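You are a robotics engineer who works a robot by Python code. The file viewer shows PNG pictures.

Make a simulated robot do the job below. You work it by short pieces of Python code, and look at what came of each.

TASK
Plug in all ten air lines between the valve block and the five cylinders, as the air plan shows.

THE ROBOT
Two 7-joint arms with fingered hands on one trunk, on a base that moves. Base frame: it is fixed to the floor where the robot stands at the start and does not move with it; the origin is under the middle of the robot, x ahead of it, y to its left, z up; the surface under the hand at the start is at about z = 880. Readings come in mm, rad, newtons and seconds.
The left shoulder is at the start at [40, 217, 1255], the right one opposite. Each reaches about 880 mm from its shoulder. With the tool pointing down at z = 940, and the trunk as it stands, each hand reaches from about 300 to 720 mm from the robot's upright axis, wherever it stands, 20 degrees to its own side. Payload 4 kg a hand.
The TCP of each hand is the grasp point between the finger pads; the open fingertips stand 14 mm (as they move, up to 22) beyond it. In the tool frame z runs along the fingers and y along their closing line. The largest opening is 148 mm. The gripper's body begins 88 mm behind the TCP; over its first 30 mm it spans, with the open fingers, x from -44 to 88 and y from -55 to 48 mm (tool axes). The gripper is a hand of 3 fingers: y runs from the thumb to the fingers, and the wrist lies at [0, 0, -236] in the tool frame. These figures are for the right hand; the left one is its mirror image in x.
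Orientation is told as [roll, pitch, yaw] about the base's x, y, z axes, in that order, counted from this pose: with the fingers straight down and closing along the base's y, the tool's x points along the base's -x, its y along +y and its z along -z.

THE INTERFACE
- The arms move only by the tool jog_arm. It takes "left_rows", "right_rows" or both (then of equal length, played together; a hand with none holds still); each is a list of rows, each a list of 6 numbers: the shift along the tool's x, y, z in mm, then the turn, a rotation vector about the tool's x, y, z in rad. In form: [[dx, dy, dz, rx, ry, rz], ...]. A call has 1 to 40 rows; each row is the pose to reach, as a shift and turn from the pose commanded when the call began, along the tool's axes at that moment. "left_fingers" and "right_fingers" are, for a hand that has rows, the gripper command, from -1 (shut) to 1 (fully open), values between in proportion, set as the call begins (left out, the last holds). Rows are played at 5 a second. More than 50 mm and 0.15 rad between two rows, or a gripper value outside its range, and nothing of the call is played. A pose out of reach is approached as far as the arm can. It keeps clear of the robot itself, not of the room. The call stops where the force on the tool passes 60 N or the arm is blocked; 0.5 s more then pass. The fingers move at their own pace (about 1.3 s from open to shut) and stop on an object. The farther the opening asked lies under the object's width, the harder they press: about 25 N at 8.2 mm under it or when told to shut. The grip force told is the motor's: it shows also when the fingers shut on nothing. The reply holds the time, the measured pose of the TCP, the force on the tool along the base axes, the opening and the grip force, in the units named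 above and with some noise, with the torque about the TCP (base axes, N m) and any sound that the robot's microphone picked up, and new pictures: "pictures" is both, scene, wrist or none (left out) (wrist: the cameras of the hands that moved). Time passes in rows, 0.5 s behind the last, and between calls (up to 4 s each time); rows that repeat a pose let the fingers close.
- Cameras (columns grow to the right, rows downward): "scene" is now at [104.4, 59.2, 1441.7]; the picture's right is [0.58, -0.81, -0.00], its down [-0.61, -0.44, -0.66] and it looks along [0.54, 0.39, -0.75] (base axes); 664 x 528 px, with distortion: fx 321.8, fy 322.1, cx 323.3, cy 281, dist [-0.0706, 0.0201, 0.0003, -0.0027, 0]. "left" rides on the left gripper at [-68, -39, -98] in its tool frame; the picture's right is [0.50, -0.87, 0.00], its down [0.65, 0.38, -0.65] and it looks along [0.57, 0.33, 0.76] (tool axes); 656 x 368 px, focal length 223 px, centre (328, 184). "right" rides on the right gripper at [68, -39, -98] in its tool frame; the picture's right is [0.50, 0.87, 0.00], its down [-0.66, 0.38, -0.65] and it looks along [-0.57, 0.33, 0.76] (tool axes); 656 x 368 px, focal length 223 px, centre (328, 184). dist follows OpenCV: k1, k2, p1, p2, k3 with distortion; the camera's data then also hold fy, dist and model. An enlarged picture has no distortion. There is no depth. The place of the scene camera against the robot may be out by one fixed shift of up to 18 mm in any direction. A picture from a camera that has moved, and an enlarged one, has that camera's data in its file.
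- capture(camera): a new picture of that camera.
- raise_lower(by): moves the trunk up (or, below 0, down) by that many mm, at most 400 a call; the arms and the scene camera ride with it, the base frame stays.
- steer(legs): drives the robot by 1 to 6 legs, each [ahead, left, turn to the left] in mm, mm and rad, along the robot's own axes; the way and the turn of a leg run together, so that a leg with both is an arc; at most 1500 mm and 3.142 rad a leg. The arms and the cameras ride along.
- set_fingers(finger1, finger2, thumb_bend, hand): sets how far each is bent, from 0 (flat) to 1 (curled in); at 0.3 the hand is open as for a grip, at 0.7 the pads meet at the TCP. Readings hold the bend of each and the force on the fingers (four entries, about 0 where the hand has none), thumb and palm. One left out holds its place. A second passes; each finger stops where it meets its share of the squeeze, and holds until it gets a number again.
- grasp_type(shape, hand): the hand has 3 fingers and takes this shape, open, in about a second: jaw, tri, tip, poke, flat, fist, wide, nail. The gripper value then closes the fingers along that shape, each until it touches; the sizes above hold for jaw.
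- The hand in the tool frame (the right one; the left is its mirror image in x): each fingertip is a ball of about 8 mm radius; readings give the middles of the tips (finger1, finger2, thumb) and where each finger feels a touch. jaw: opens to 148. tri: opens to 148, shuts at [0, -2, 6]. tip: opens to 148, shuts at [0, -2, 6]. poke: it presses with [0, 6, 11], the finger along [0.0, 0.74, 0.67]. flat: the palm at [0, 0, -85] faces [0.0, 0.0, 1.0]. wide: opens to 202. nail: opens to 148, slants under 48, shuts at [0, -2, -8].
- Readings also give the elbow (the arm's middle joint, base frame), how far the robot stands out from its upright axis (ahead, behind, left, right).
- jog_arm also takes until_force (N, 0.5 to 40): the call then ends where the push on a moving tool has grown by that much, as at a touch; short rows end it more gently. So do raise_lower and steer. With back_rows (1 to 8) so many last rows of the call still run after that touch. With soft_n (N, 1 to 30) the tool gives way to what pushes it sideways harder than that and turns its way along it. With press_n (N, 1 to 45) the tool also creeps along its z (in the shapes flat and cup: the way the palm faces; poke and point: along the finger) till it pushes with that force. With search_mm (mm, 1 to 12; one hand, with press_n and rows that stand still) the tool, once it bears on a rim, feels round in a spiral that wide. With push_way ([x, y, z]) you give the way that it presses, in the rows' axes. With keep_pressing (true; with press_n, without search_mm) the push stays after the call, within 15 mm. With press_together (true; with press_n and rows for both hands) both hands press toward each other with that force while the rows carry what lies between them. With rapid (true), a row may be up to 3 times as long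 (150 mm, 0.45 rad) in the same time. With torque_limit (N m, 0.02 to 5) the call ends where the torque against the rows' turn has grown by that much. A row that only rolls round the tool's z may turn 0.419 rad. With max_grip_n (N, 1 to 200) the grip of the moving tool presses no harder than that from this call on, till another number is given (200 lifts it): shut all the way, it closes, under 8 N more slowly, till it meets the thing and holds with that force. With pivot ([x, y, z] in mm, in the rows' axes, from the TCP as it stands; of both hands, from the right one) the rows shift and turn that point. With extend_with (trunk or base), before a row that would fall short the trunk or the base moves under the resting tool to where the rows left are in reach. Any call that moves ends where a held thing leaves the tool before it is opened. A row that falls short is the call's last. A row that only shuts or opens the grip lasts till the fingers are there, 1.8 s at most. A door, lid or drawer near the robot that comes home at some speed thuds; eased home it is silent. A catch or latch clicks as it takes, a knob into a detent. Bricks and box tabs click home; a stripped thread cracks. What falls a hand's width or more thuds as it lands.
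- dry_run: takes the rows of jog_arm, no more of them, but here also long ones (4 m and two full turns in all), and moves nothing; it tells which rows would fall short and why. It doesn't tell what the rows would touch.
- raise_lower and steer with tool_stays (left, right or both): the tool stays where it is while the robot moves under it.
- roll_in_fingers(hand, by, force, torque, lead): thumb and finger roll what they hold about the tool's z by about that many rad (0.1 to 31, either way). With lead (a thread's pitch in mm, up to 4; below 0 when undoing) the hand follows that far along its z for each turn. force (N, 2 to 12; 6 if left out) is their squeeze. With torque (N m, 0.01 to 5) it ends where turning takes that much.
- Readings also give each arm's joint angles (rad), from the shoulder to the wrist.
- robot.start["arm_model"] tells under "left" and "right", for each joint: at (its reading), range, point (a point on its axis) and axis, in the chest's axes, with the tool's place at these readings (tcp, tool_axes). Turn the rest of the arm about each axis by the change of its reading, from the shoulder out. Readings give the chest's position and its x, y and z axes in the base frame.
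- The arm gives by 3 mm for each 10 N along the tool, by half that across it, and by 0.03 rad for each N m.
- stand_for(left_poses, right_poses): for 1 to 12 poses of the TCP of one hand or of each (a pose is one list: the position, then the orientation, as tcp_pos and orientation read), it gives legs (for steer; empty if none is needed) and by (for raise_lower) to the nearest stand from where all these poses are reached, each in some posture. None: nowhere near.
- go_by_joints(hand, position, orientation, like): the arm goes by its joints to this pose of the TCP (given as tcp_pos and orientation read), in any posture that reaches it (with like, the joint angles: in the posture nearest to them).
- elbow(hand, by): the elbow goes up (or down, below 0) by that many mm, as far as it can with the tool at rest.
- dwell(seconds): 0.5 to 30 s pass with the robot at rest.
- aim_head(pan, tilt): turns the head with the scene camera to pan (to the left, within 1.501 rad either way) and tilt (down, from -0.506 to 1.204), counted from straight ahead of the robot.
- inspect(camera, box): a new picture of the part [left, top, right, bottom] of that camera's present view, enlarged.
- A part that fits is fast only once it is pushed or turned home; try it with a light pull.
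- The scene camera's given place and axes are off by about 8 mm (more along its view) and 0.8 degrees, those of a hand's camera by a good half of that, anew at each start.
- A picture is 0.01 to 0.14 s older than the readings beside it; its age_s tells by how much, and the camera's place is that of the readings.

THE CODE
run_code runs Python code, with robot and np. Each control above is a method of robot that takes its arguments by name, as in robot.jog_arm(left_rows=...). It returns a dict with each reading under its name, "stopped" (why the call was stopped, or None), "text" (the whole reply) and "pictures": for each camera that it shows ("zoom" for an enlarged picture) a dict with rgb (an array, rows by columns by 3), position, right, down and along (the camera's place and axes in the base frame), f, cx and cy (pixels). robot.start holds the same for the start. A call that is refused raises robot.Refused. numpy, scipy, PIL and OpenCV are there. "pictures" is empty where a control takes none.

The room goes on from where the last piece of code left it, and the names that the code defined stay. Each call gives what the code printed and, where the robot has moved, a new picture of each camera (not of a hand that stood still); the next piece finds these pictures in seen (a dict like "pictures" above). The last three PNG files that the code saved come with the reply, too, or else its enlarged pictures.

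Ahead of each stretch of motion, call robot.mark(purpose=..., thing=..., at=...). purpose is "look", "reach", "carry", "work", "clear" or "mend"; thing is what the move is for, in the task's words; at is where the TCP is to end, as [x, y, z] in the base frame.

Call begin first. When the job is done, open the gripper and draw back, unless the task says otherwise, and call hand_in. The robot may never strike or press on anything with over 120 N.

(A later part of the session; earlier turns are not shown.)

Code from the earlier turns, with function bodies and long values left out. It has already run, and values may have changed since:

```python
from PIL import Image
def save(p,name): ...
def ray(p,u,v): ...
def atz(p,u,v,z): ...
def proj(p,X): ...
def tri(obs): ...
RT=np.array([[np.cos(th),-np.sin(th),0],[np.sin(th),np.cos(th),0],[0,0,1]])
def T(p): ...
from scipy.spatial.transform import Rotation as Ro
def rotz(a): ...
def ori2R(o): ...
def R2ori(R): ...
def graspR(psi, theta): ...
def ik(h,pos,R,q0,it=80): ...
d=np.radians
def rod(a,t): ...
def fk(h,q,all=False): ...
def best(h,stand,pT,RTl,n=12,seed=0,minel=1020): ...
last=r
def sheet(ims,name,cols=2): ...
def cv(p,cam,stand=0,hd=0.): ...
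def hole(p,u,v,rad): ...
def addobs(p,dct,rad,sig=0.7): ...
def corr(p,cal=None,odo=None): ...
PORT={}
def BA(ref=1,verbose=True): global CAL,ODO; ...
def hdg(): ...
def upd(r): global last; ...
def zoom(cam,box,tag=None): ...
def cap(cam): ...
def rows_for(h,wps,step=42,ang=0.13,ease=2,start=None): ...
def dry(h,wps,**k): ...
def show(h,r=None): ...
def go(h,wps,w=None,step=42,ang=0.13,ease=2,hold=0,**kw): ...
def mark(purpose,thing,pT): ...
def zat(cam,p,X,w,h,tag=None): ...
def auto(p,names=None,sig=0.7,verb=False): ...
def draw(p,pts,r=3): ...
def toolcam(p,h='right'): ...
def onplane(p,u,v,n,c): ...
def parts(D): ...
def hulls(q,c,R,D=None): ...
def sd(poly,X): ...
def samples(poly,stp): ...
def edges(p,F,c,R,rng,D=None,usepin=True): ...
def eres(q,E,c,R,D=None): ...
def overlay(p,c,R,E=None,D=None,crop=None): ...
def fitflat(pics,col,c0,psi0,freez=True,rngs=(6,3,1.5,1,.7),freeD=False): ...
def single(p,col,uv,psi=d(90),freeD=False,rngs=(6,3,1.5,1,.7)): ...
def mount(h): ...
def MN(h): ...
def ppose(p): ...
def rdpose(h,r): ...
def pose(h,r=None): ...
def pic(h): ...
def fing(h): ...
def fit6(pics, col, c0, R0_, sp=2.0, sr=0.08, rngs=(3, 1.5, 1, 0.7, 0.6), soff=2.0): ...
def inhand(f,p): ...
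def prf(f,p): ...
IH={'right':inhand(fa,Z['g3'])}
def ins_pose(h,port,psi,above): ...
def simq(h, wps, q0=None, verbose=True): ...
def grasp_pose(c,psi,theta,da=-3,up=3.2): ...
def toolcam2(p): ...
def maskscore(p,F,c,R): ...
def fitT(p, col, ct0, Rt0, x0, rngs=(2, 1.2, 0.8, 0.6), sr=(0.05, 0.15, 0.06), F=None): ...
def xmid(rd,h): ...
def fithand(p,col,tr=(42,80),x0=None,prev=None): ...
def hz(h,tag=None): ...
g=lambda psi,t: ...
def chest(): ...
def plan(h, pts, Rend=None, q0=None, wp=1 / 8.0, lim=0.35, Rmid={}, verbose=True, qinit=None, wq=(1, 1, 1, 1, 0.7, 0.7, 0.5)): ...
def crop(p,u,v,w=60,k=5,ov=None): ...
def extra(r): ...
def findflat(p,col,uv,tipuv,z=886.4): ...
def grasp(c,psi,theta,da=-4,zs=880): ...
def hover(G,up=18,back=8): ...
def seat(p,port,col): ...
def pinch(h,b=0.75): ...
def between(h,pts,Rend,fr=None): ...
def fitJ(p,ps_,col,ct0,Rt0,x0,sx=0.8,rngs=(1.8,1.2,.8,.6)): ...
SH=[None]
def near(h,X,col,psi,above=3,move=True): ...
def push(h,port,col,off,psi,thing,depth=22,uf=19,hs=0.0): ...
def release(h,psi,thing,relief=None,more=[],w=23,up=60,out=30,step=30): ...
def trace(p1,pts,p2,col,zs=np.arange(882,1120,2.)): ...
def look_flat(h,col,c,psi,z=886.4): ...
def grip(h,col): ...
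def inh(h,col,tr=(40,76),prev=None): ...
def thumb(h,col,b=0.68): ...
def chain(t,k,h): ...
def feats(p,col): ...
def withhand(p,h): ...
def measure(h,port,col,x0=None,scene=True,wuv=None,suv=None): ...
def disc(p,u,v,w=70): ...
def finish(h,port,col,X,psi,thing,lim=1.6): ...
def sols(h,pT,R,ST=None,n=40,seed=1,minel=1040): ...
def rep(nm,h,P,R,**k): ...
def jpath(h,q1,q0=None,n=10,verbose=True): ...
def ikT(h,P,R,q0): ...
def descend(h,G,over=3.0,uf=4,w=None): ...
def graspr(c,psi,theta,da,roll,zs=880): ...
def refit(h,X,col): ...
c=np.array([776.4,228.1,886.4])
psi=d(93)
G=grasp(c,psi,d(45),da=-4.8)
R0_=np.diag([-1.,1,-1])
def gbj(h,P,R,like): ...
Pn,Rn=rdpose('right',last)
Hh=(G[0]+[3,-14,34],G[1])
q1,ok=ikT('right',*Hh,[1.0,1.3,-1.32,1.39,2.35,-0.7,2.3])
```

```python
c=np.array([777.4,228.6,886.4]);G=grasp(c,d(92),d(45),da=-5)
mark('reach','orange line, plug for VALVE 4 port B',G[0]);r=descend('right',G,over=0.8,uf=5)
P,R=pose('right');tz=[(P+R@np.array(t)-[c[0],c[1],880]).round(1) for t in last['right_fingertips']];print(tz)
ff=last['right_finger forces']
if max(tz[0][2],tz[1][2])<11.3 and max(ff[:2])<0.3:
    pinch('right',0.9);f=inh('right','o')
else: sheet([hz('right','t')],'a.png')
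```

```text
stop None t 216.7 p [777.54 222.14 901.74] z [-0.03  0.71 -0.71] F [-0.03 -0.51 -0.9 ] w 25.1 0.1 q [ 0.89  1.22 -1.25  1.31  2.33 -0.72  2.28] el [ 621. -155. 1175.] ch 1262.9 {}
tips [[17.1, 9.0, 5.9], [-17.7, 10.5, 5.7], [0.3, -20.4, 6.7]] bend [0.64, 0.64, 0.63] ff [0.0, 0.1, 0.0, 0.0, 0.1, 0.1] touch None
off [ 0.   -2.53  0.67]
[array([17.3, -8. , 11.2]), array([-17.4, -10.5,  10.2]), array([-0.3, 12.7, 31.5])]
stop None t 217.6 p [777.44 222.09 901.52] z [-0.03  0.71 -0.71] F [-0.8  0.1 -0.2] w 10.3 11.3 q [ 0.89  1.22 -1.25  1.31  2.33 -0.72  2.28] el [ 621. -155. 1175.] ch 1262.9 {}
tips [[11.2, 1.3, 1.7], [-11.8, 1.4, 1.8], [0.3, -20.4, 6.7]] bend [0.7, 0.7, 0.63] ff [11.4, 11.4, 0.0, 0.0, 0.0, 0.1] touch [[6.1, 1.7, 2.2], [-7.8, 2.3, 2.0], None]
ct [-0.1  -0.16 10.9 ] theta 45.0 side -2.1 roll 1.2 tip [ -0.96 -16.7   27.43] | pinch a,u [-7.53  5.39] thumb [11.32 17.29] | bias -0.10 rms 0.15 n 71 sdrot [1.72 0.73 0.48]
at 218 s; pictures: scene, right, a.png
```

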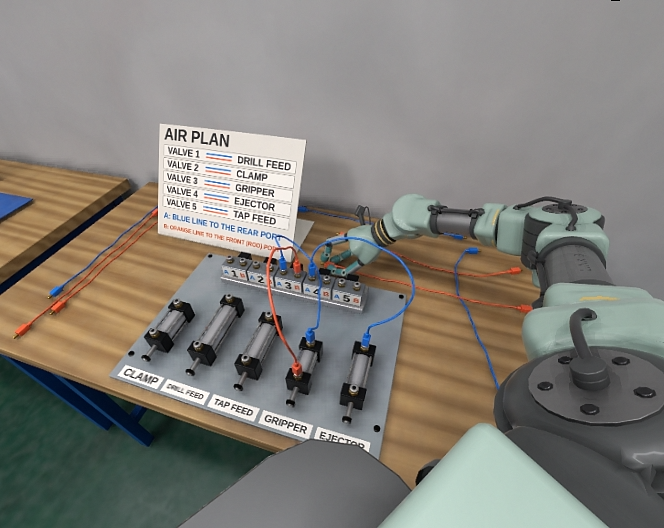

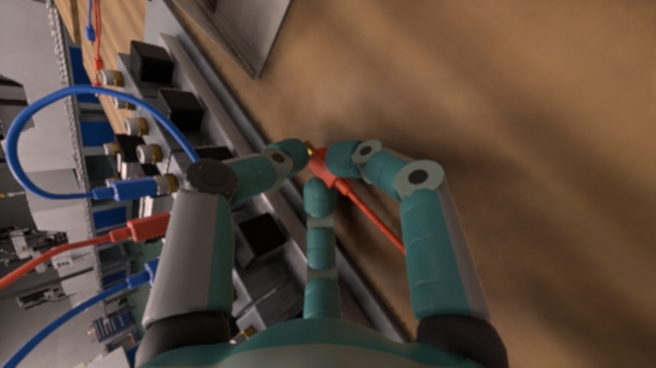

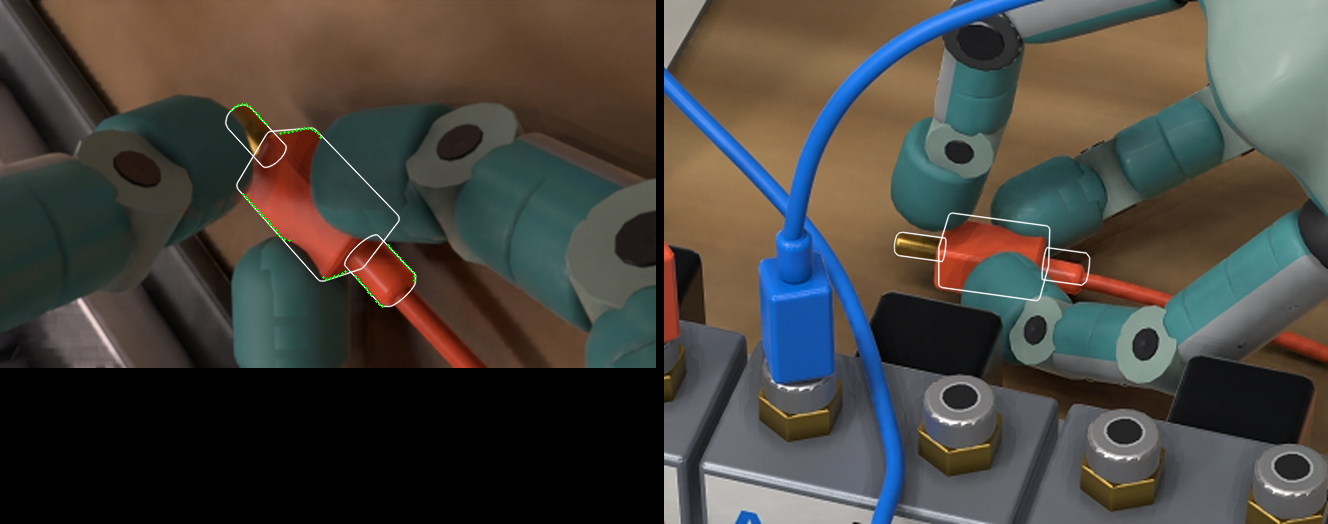

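```python
f=thumb('right','o',0.675)
```

```text
stop None t 218.5 p [777.45 222.1  901.51] z [-0.03  0.71 -0.71] F [-0.01  1.14 -0.8 ] w 4.9 11.6 q [ 0.89  1.22 -1.25  1.31  2.33 -0.72  2.28] el [ 621. -155. 1175.] ch 1262.9 {}
tips [[11.5, 2.6, 2.9], [-11.8, 2.9, 2.7], [-0.1, -14.4, 5.6]] bend [0.7, 0.69, 0.67] ff [11.5, 11.7, 0.0, 0.1, 0.5, 0.0] touch [[5.6, 3.0, 1.5], [-7.5, 2.7, 1.7], [-0.6, -9.2, 10.8]]
ct [-0.07  0.45 10.22] theta 47.4 side -1.1 roll 1.2 tip [ -0.51 -15.39  27.45] | pinch a,u [-7.02  3.33] thumb [ 6.65 14.06] | bias -0.10 rms 0.16 n 63 sdrot [1.73 0.73 0.46]
at 219 s; pictures: scene, right, a.png
```

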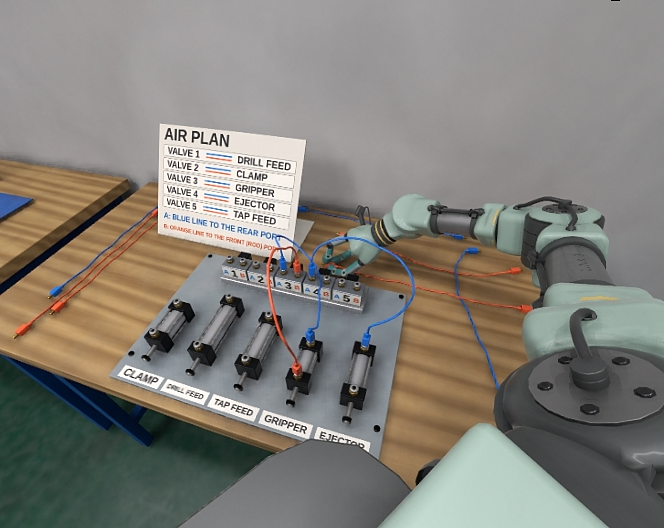

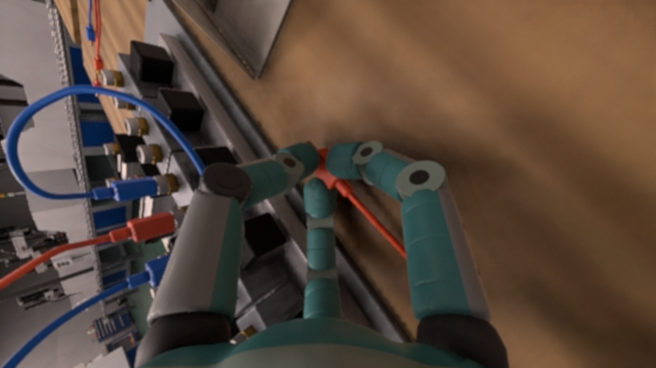

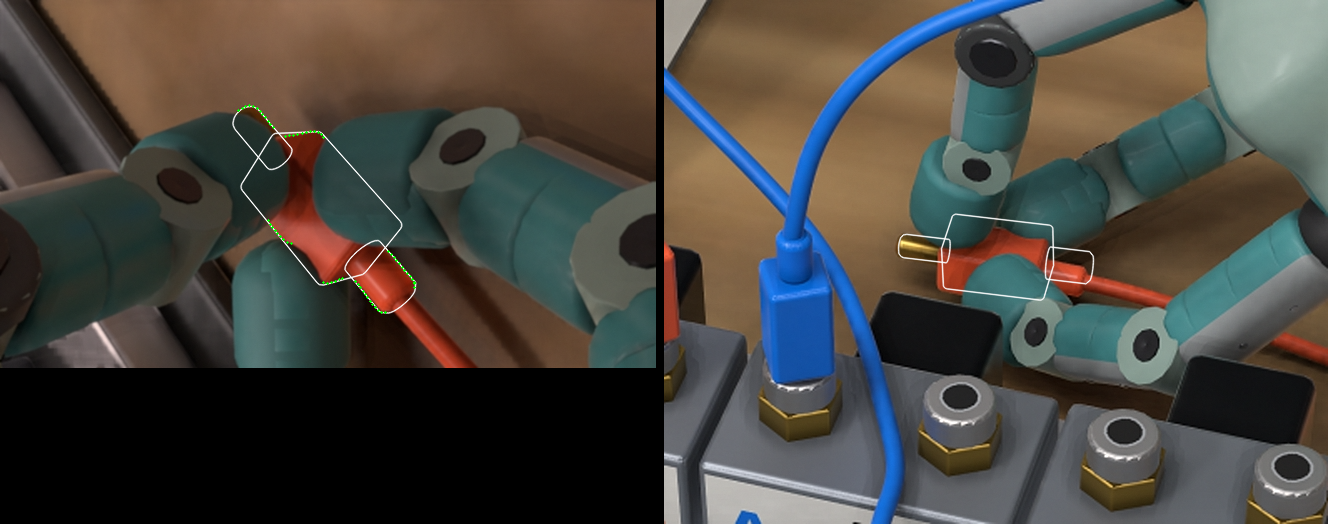

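```python
psiI=d(-48);E=ins_pose('right','4B',psiI,18);print(E[0],E[1][:,2]);P,R=pose('right')
pts=[P+[4,-6,25],[788,195,975],[775,180,1020],[738,180,1040],[700,196,1025],E[0]]
W=between('right',pts,E[1],fr=[0,.12,.42,.75,.97,1])
for p_,R_ in W: print(p_.round(),R_[:,2],'cam',(p_+R_@[68,-39,-98]).round(),'f2k',(p_+R_@[-43,25,-38]).round(),'thk',(p_+R_@[0,-50,-38]).round())
simq('right',W,verbose=False);r=dry('right',W+[ins_pose('right','4B',psiI,-20)],ang=0.14)
if 'every row' in r['text']:
    mark('carry','orange line to VALVE 4 port B',E[0]);go('right',W,step=36,ang=0.13);fing('right');print(pose('right')[0]-E[0])
    X=measure('right','4B','o')
```

```text
[ 680.21  204.72 1000.23] [-0.47  0.48 -0.74]
[781. 216. 927.] [-0.03  0.71 -0.71] cam [ 851.  177. 1024.] f2k [740. 170. 936.] thk [781. 225. 989.]
[788. 195. 975.] [-0.03  0.65 -0.76] cam [ 867.  148. 1060.] f2k [741. 160. 997.] thk [ 803.  207. 1035.]
[ 775.  180. 1020.] [-0.14  0.5  -0.85] cam [ 856.  102. 1076.] f2k [ 737.  178. 1070.] thk [ 823.  186. 1060.]
[ 738.  180. 1040.] [-0.34  0.44 -0.83] cam [ 788.   72. 1080.] f2k [ 740.  204. 1098.] thk [ 796.  158. 1050.]
[ 700.  196. 1025.] [-0.46  0.47 -0.75] cam [ 720.   81. 1070.] f2k [ 733.  222. 1071.] thk [ 745.  153. 1020.]
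[ 680.  205. 1000.] [-0.47  0.48 -0.74] cam [ 696.   89. 1047.] f2k [ 717.  229. 1044.] thk [723. 159. 994.]
23 right hand would fall short: row 7, 8, 9, 10, 11, 12, 13, 14, 15, 16, 17, 18, 19, 20, 21, 22, 23 (row 7: joint 3, 7 at its end (1 is at the shoulder); short by 3.0 mm and 0.035 rad; another posture of the arm reaches the last pose; with extend_with the robot looks for a place from which the rows are in reach)
right fingertips at the last pose, as now bent (base frame): [[598.0, 364.0, 962.0], [610.0, 383.0, 962.0], [612.0, 368.0, 948.0]]
at 219 s; pictures: scene
```

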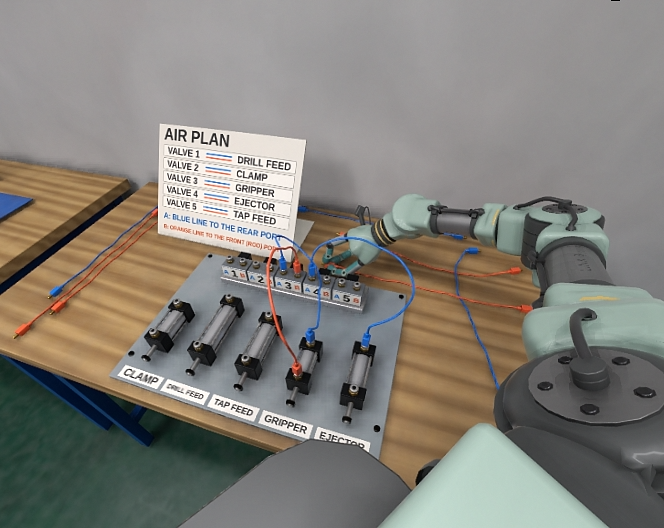

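```python
qn=np.array(last['right_joint angles'])
L=(P+[10,-25,80],R);qL,ok=ikT('right',*L,qn);print(qL,ok)
E2=ins_pose('right','4B',psiI,45)
for qq in([1.11,1.17,-1.18,1.35,-1.58,1.63,1.32],[1.0,1.1,-1.0,1.35,2.48,-1.74,-0.74]):
    q1,ok=ikT('right',*E2,qq);print(q1,ok);o=jpath('right',q1,q0=qL)
    print([ (R_@IH['right'][1][:,0]).round(1).tolist() for p_,R_ in o])
```

```text
[ 1.03  1.34 -1.26  1.41  2.33 -0.88  2.44] True
[ 1.11  1.22 -1.12  1.39 -1.49  1.62  1.34] True
0.0 [787. 197. 982.] z [-0.03  0.71 -0.71] wr [ 794.   30. 1148.] el [ 625. -183. 1213.] cam [ 857.  158. 1079.]
0.1 [853. 205. 999.] z [ 0.25  0.71 -0.65] wr [ 794.   37. 1153.] el [ 626. -179. 1212.] cam [ 878.  166. 1115.]
0.2 [ 900.  220. 1043.] z [ 0.45  0.75 -0.49] wr [ 794.   43. 1158.] el [ 628. -174. 1211.] cam [ 878.  178. 1159.]
0.3 [ 917.  241. 1101.] z [ 0.52  0.81 -0.26] wr [ 794.   50. 1163.] el [ 629. -170. 1211.] cam [ 855.  192. 1198.]
0.4 [ 900.  266. 1155.] z [ 0.45  0.89 -0.05] wr [ 794.   56. 1168.] el [ 630. -166. 1210.] cam [ 814.  204. 1222.]
0.5 [ 855.  289. 1191.] z [0.26 0.96 0.08] wr [ 794.   62. 1173.] el [ 631. -162. 1209.] cam [ 764.  209. 1224.]
0.6 [ 795.  303. 1198.] z [0.01 1.   0.08] wr [ 793.   68. 1179.] el [ 632. -158. 1209.] cam [ 717.  205. 1204.]
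0.7 [ 737.  302. 1175.] z [-0.24  0.97 -0.04] wr [ 793.   74. 1184.] el [ 633. -154. 1208.] cam [ 685.  188. 1169.]
0.8 [ 694.  285. 1130.] z [-0.42  0.87 -0.25] wr [ 793.   80. 1190.] el [ 634. -150. 1208.] cam [ 671.  161. 1129.]
0.9 [ 675.  251. 1076.] z [-0.5   0.7  -0.51] wr [ 792.   85. 1195.] el [ 635. -145. 1208.] cam [ 677.  127. 1095.]
1.0 [ 680.  205. 1027.] z [-0.47  0.48 -0.74] wr [ 792.   91. 1201.] el [ 636. -141. 1208.] cam [ 696.   89. 1074.]
[[-0.1, 1.0, -0.0], [-0.0, 1.0, -0.1], [-0.1, 1.0, -0.1], [-0.2, 1.0, -0.1], [-0.3, 1.0, -0.2], [-0.4, 0.9, -0.3], [-0.4, 0.8, -0.5], [-0.4, 0.6, -0.7], [-0.3, 0.4, -0.8], [-0.2, 0.2, -1.0], [-0.0, -0.0, -1.0]]
[ 0.99  1.19 -0.93  1.39  2.58 -1.69 -0.77] True
0.0 [787. 197. 982.] z [-0.03  0.71 -0.71] wr [ 794.   30. 1148.] el [ 625. -183. 1213.] cam [ 857.  158. 1079.]
0.1 [775. 202. 985.] z [-0.08  0.7  -0.71] wr [ 794.   38. 1153.] el [ 626. -178. 1211.] cam [ 831.  181. 1095.]
0.2 [762. 206. 989.] z [-0.13  0.68 -0.72] wr [ 794.   45. 1159.] el [ 627. -174. 1209.] cam [ 799.  195. 1109.]
0.3 [750. 209. 994.] z [-0.19  0.67 -0.72] wr [ 794.   52. 1164.] el [ 628. -169. 1207.] cam [ 764.  200. 1118.]
0.4 [738. 210. 998.] z [-0.24  0.65 -0.73] wr [ 794.   58. 1169.] el [ 629. -165. 1205.] cam [ 730.  196. 1123.]
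0.5 [ 726.  211. 1003.] z [-0.28  0.62 -0.73] wr [ 793.   64. 1175.] el [ 630. -161. 1203.] cam [ 701.  182. 1122.]
0.6 [ 716.  212. 1008.] z [-0.33  0.6  -0.73] wr [ 793.   70. 1180.] el [ 631. -156. 1200.] cam [ 680.  162. 1118.]
0.7 [ 706.  211. 1013.] z [-0.37  0.57 -0.73] wr [ 793.   76. 1185.] el [ 632. -152. 1198.] cam [ 669.  139. 1109.]
0.8 [ 696.  210. 1018.] z [-0.41  0.55 -0.73] wr [ 793.   81. 1190.] el [ 633. -148. 1196.] cam [ 669.  117. 1098.]
0.9 [ 688.  207. 1023.] z [-0.44  0.52 -0.73] wr [ 792.   86. 1196.] el [ 633. -144. 1194.] cam [ 679.   99. 1086.]
1.0 [ 680.  205. 1027.] z [-0.47  0.48 -0.74] wr [ 792.   91. 1201.] el [ 634. -139. 1192.] cam [ 696.   89. 1074.]
[[-0.1, 1.0, -0.0], [-0.3, 0.9, -0.1], [-0.6, 0.8, -0.1], [-0.7, 0.6, -0.3], [-0.8, 0.4, -0.4], [-0.8, 0.2, -0.5], [-0.7, 0.0, -0.7], [-0.6, -0.1, -0.8], [-0.4, -0.2, -0.9], [-0.2, -0.1, -1.0], [0.0, -0.0, -1.0]]
at 219 s; pictures: none, as the robot has not moved
```

```python
q1,ok=ikT('right',*E2,[1.0,1.1,-1.0,1.35,2.48,-1.74,-0.74]);o=jpath('right',q1,q0=qn,n=8,verbose=False)
pts=[P+[3,-5,22],[786,200,955],[792,192,985],[790,186,1008],[780,183,1025],[763,183,1036],[738,187,1038],[708,196,1030]]
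W=[(np.array(pts[0]),R)]+[(np.array(p_,float),o[i+1][1]) for i,p_ in enumerate(pts[1:])]+[(E[0]+[4,-2,14],E[1]),E]
for p_,R_ in W: print(p_.round(),R_[:,2],'cam',(p_+R_@[68,-39,-98]).round(),'f1k',(p_+R_@[43,25,-38]).round(),'f2k',(p_+R_@[-43,25,-38]).round(),'thk',(p_+R_@[0,-50,-38]).round())
r=dry('right',W+[ins_pose('right','4B',psiI,-20)],ang=0.145)
if 'every row' in r['text']:
    mark('carry','orange line to VALVE 4 port B',E[0]);go('right',W,step=36,ang=0.145);fing('right');print(pose('right')[0]-E[0])
    X=measure('right','4B','o')
```

```text
[780. 217. 924.] [-0.03  0.71 -0.71] cam [ 850.  178. 1021.] f1k [825. 174. 933.] f2k [739. 171. 933.] thk [780. 226. 986.]
[786. 200. 955.] [-0.1   0.7  -0.71] cam [ 839.  180. 1067.] f1k [839. 175. 976.] f2k [763. 142. 954.] thk [ 767.  203. 1015.]
[792. 192. 985.] [-0.17  0.69 -0.71] cam [ 820.  181. 1107.] f1k [ 844.  185. 1019.] f2k [792. 130. 978.] thk [ 760.  183. 1038.]
[ 790.  186. 1008.] [-0.24  0.67 -0.71] cam [ 790.  171. 1133.] f1k [ 832.  193. 1054.] f2k [ 814.  129. 1000.] thk [ 752.  160. 1051.]
[ 780.  183. 1025.] [-0.3   0.64 -0.71] cam [ 758.  151. 1144.] f1k [ 805.  197. 1081.] f2k [ 824.  139. 1020.] thk [ 745.  140. 1055.]
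[ 763.  183. 1036.] [-0.36  0.61 -0.71] cam [ 729.  126. 1143.] f1k [ 768.  195. 1097.] f2k [ 820.  158. 1040.] thk [ 741.  126. 1052.]
[ 738.  187. 1038.] [-0.4   0.57 -0.71] cam [ 707.  103. 1126.] f1k [ 725.  188. 1099.] f2k [ 798.  183. 1054.] thk [ 736.  124. 1042.]
[ 708.  196. 1030.] [-0.44  0.53 -0.72] cam [ 694.   91. 1097.] f1k [ 684.  181. 1086.] f2k [ 761.  210. 1060.] thk [ 729.  137. 1026.]
[ 684.  203. 1014.] [-0.47  0.48 -0.74] cam [ 700.   87. 1061.] f1k [ 658.  169. 1060.] f2k [ 721.  227. 1058.] thk [ 727.  157. 1008.]
[ 680.  205. 1000.] [-0.47  0.48 -0.74] cam [ 696.   89. 1047.] f1k [ 654.  171. 1046.] f2k [ 717.  229. 1044.] thk [723. 159. 994.]
30 every row is in reach
right fingertips at the last pose, as now bent (base frame): [[598.0, 364.0, 962.0], [610.0, 383.0, 962.0], [612.0, 368.0, 948.0]]
stop None t 224.8 p [679.2  205.99 999.78] z [-0.47  0.49 -0.73] F [1.12 0.33 0.1 ] w 4.9 11.8 q [ 0.78  1.12 -0.65  1.38  2.5  -1.77 -0.72] el [ 623. -133. 1151.] ch 1261.3 {}
tips [[11.5, 2.6, 2.9], [-11.8, 2.9, 2.7], [-0.1, -14.4, 5.6]] bend [0.7, 0.69, 0.67] ff [11.4, 11.9, 0.1, 0.0, 0.3, 0.0] touch [[5.8, 2.9, 1.7], [-6.3, 3.6, 2.0], [0.4, -8.1, 10.5]]
[-1.01  1.27 -0.45]
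ct [-0.06  0.56 10.38] theta 43.8 side 3.3 roll 7.9 tip [  1.29 -16.29  26.56] | pinch a,u [-6.82  3.96] thumb [ 7.47 13.61] | bias -0.22 rms 0.13 n 60 sdrot [1.89 0.85 0.48]
wrist hole [ 0.32 -1.15  0.  ] scene hole [0.31 0.01 0.  ] tri [ 0.35 -0.12 -0.44] [0.3, 0.3]
joint ct [-1.12  1.33 11.84] tip [  0.09 -15.42  28.14] n 64 74 rms 0.11
port [ 0.19 -0.31 -0.65] tip-port [-1.92  1.46 17.68] axis [-0.02 -0.09 -1.  ]
at 225 s; pictures: scene, right, a.png
```

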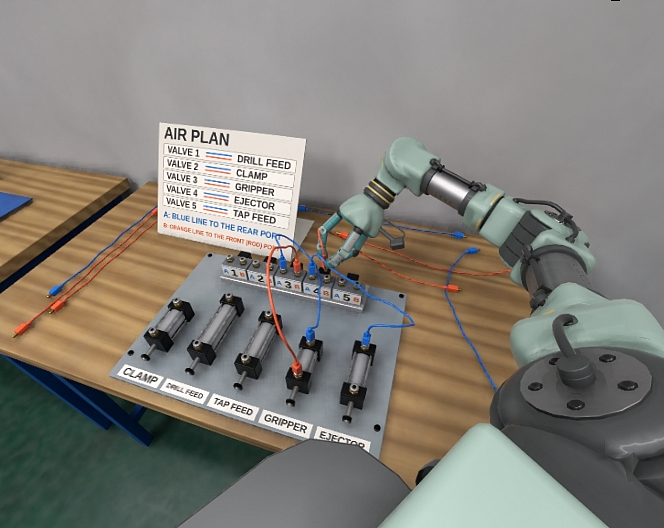

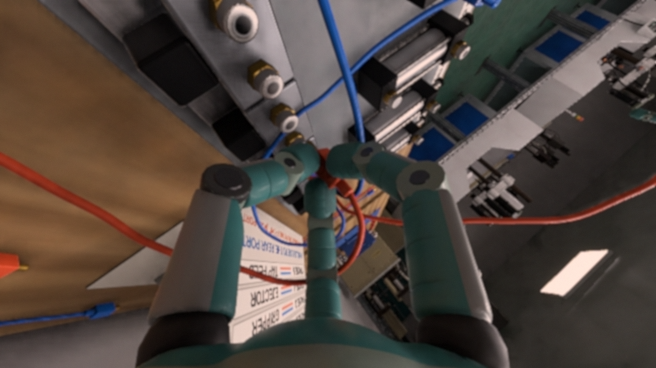

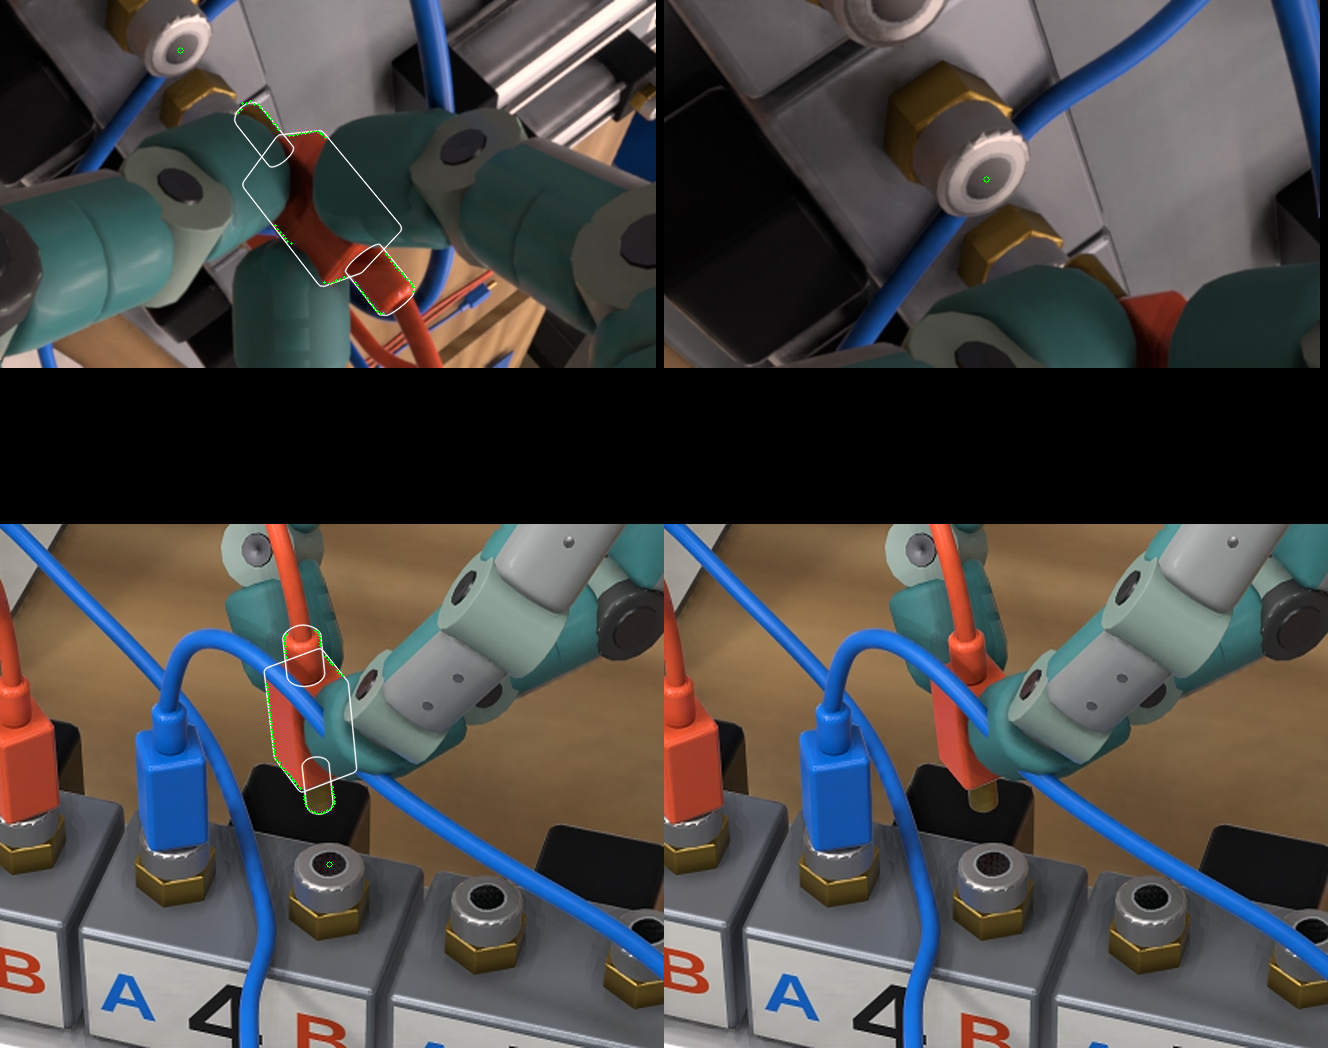

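```python
def finish2(h,port,col,X,psi,thing,lim=2.6):
    mark('carry',thing,ins_pose(h,X,psi,3)[0])
    off,f=near(h,X,col,psi);a1=Image.open('a.png').copy()
    if SH[0] is not None:
        off2,f2=refit(h,X,col);a2=Image.open('a.png').copy();a2.save('refit.png');a1.save('near.png')
        if len(f2['Es'][-1])>25 and np.linalg.norm(off2-off)<2.2: off=0.3*off+0.7*off2
        else: print('refit disagrees, NOT pushed');return off,off2
    else: a1.save('near.png')
    if np.linalg.norm(off[:2])<lim and 1.0<off[2]<5.8 and f['n']>25: return push(h,port,col,off,psi,thing)
    print('NOT pushed');return off
r=finish2('right','4B','o',X,psiI,'orange line into VALVE 4 port B')
```

```text
stop None t 226.4 p [680.18 201.88 984.03] z [-0.47  0.55 -0.7 ] F [-0.22 -0.05  0.2 ] w 4.9 11.9 q [ 0.66  1.13 -0.58  1.38  2.49 -1.67 -0.89] el [ 615. -145. 1145.] ch 1261.3 {}
tips [[11.5, 2.6, 2.9], [-11.8, 2.9, 2.7], [-0.1, -14.4, 5.6]] bend [0.7, 0.69, 0.67] ff [11.6, 11.9, 0.1, 0.1, 0.3, 0.0] touch [[5.9, 3.3, 1.7], [-7.5, 2.8, 2.1], [-0.2, -7.6, 10.8]]
tip-port [-0.56  0.59  2.47] axis [-0.    0.02 -1.  ] n 62 shift in hand [-0.   -0.01 -0.04]
joint ct [-0.93  1.19 11.34] tip [  0.26 -15.67  27.52] n 62 73 rms 0.10
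tip-port [-0.27 -0.39  2.7 ] axis [ 0.01 -0.   -1.  ]
stop None t 229.0 p [683.01 202.05 969.31] z [-0.46  0.56 -0.69] F [ 2.18 -2.74 15.7 ] w 5.9 15.7 q [ 0.64  1.11 -0.57  1.34  2.48 -1.66 -0.93] el [ 612. -145. 1138.] ch 1261.2 {}
tips [[11.3, 7.2, 2.0], [-12.3, 4.9, 2.1], [-0.1, -11.2, 5.5]] bend [0.7, 0.69, 0.67] ff [14.4, 13.0, 0.0, 0.0, 4.5, 0.1] touch [[6.0, 6.0, 2.5], [-6.5, 4.9, 0.9], [2.1, -12.2, 13.4]]
went [  2.83   0.18 -14.71] heard None
4B gap 4.9 xy [-0.04  0.25] n 37
at 229 s; pictures: scene, right, refit.png, near.png, a.png
```

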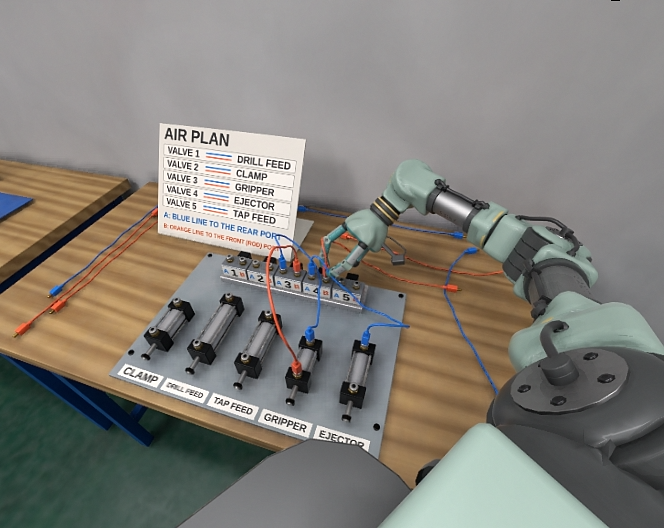

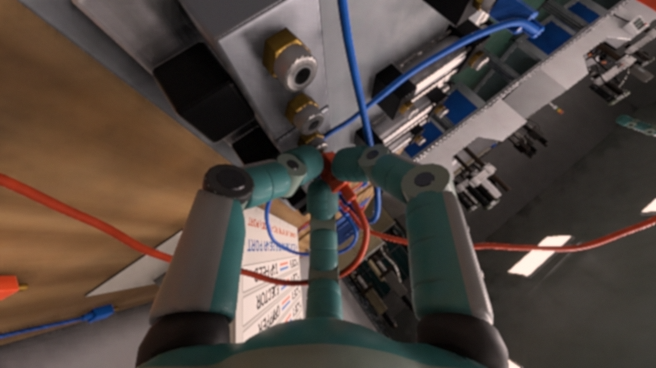

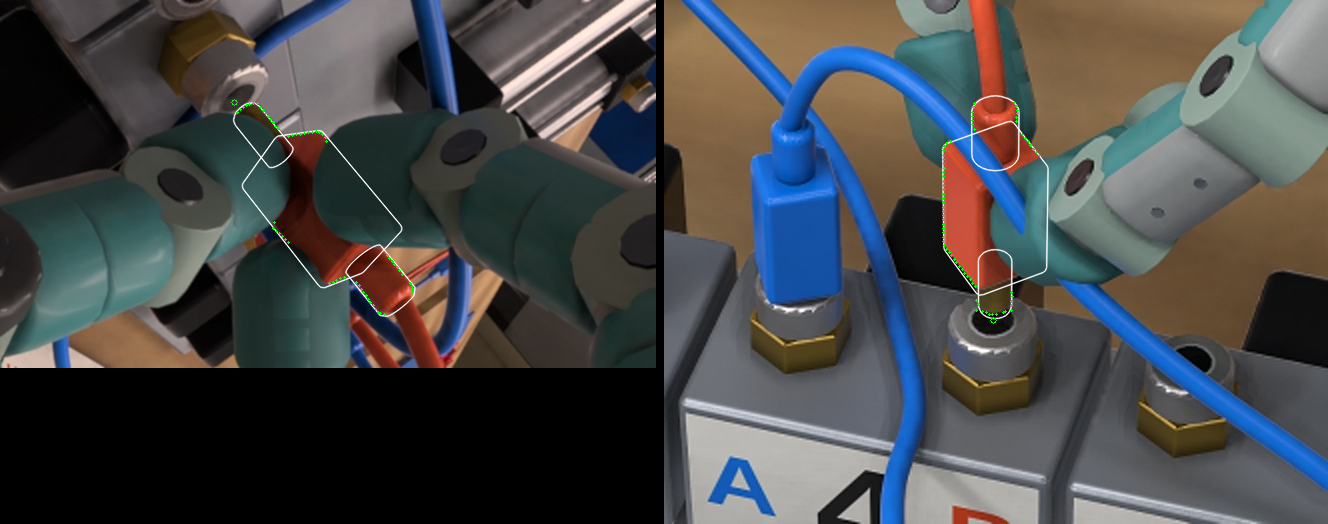

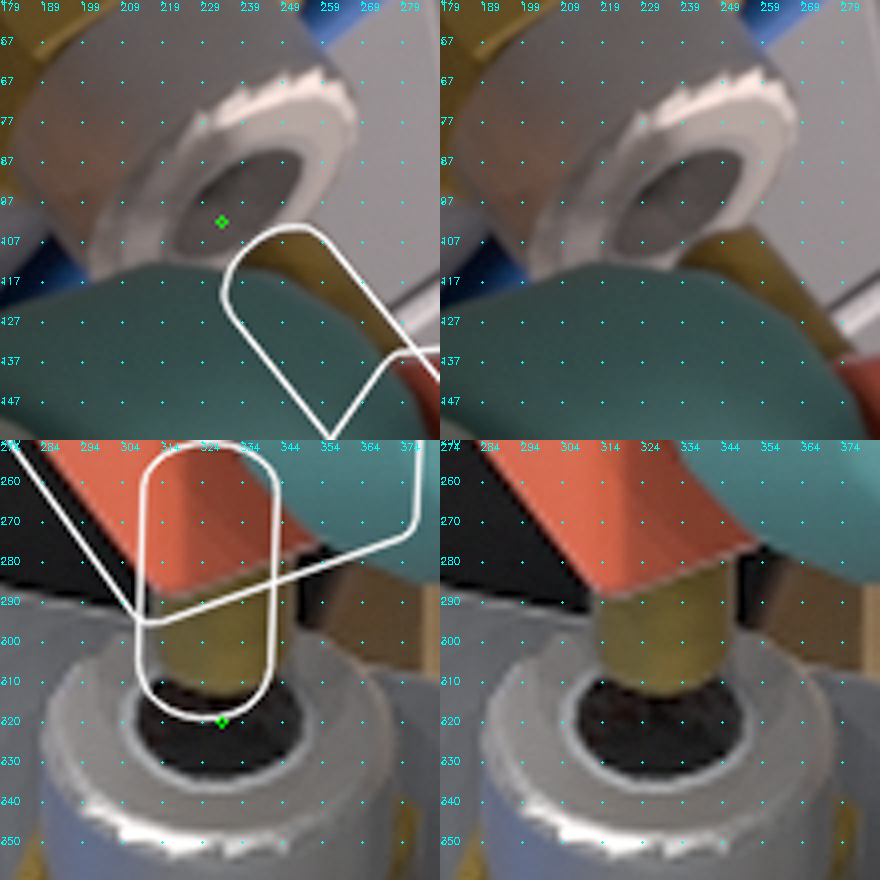

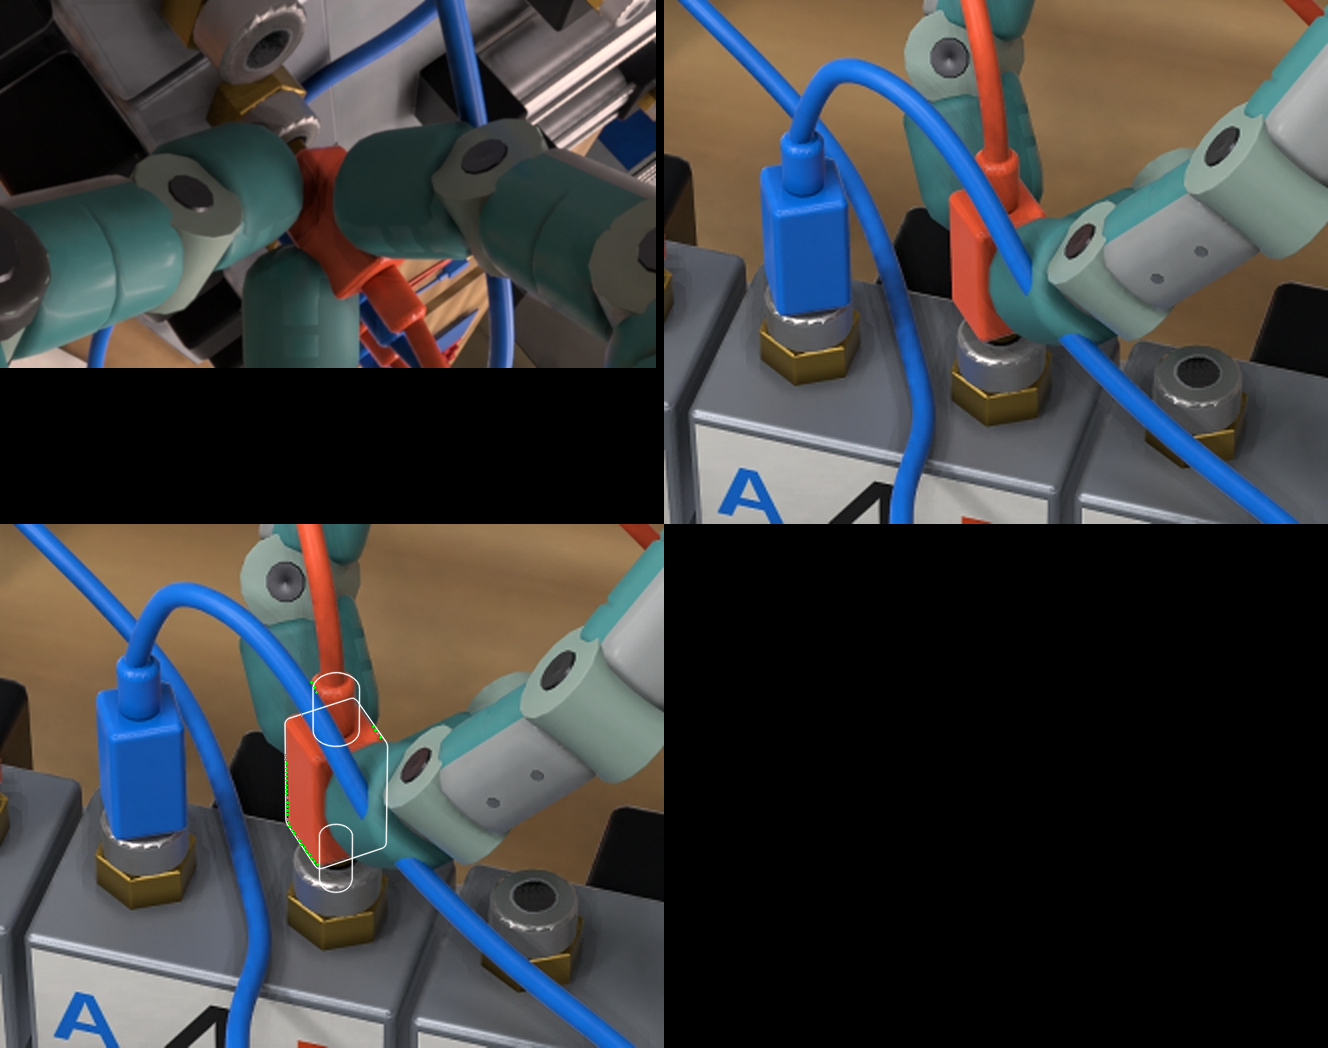

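```python
def push_more(h,port,col,psi,dz=(2,4,6,8),uf=9,back=0.25):
    P,R=pose(h);hv=rotz(psi)[:,0];mark('work','line into port '+port,P+[0,0,-4])
    rows=[[float(x) for x in np.r_[R.T@(np.array([0,0,-z])-hv*back*z),0,0,0]] for z in dz]
    r=upd(robot.jog_arm(**{h+'_rows':rows},until_force=uf));show(h);fing(h);print('went',pose(h)[0]-P,'heard',r.get('heard'))
    p=hz(h,'ph');ps_=zat('scene',cap('scene'),PORT[port]+[0,0,15],50,40,'ps');im=seat(ps_,port,col);sheet([p,ps_,im],'a.png');return r
r=push_more('right','4B','o',psiI)
```

```text
stop stopped in row 4 (right hand): the force on the tool changed by as much as was asked; the commanded pose now lies on the row's line, as far along as the tool got t 230.4 p [683.34 203.4  970.95] z [-0.46  0.56 -0.69] F [-2.08 -1.63  4.2 ] w 6.2 13.3 q [ 0.64  1.12 -0.57  1.35  2.48 -1.66 -0.92] el [ 615. -145. 1135.] ch 1261.0 {}
tips [[12.1, 4.5, 2.8], [-12.5, 2.4, 1.5], [-0.2, -12.2, 4.8]] bend [0.7, 0.7, 0.66] ff [13.1, 10.8, 0.0, 0.0, 3.3, 0.0] touch [[6.3, 4.3, 2.5], [-7.9, 4.2, 1.0], [2.4, -13.3, 14.8]]
went [0.33 1.35 1.63] heard None
4B gap 3.8 xy [ 0.02 -0.05] n 36
at 230 s; pictures: scene, a.png
```

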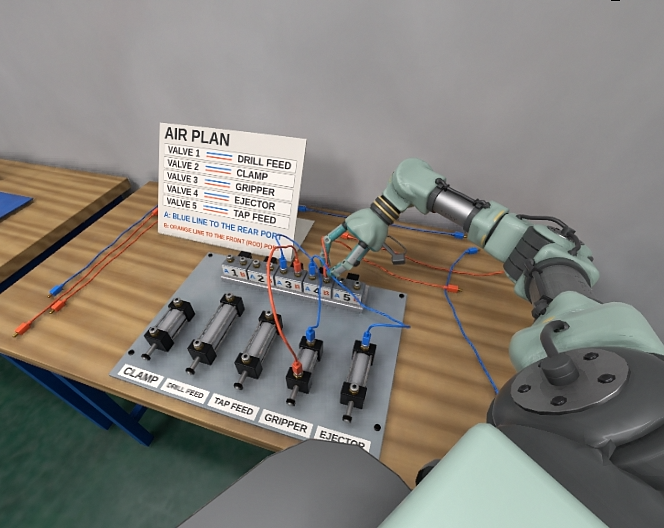

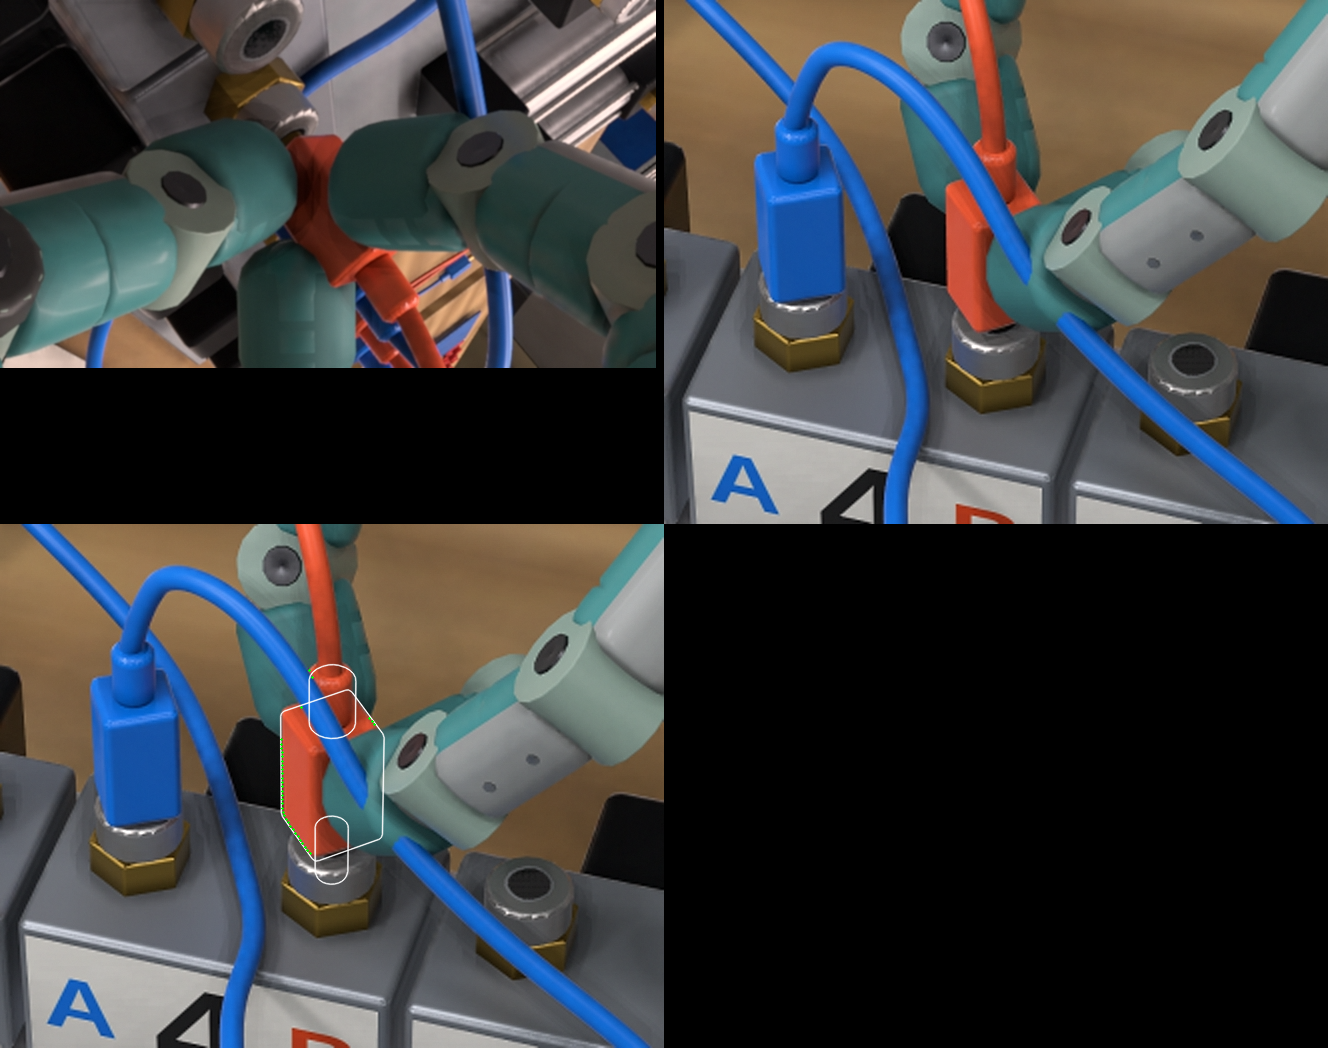

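```python
P,R=pose('right');tp=np.array(last['right_fingertips']);O=P+R@((tp[0]+tp[1])/2)
n=np.cross(R[:,2],[0,0,-1.]);n/=np.linalg.norm(n)
def rotrow(a,dz):
    Q=Ro.from_rotvec(n*d(a)).as_matrix();P2=O+Q@(P-O)+[0,0,-dz]
    return [float(x) for x in np.r_[R.T@(P2-P),Ro.from_matrix(R.T@Q@R).as_rotvec()]]
rows=[rotrow(4.5,-0.5),rotrow(9,-0.5),rotrow(13,0)]+[rotrow(13,z) for z in(2,4,6,8,10,12)]
print(robot.dry_run(right_rows=rows)['text'][:80]);mark('work','orange line into VALVE 4 port B',P+[0,0,-5])
r=upd(robot.jog_arm(right_rows=rows,until_force=19));show('right');fing('right');print('went',pose('right')[0]-P,'heard',r.get('heard'))
p=hz('right','ph');ps_=zat('scene',cap('scene'),PORT['4B']+[0,0,15],50,40,'ps');im=seat(ps_,'4B','o');sheet([p,ps_,im],'a.png')
```

```text
every row is in reach
right fingertips at the last pose, as now bent (base frame
stop None t 232.6 p [682.71 200.51 965.19] z [-0.35  0.42 -0.84] F [-0.05 -2.16 14.7 ] w 8.7 14.5 q [ 0.74  1.12 -0.67  1.47  2.28 -1.7  -0.73] el [ 623. -141. 1151.] ch 1261.4 {'heard': 'snap'}
tips [[10.9, 6.8, 0.4], [-11.9, 4.4, 2.1], [0.3, -12.8, 5.7]] bend [0.7, 0.69, 0.67] ff [15.7, 13.3, 0.0, 0.1, 0.0, 0.0] touch [[5.6, 6.6, 2.1], [-6.4, 5.4, 2.0], None]
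went [-0.63 -2.89 -5.76] heard snap
4B gap 0.9 xy [-0.02  0.1 ] n 37
at 233 s; pictures: scene, right, a.png
```

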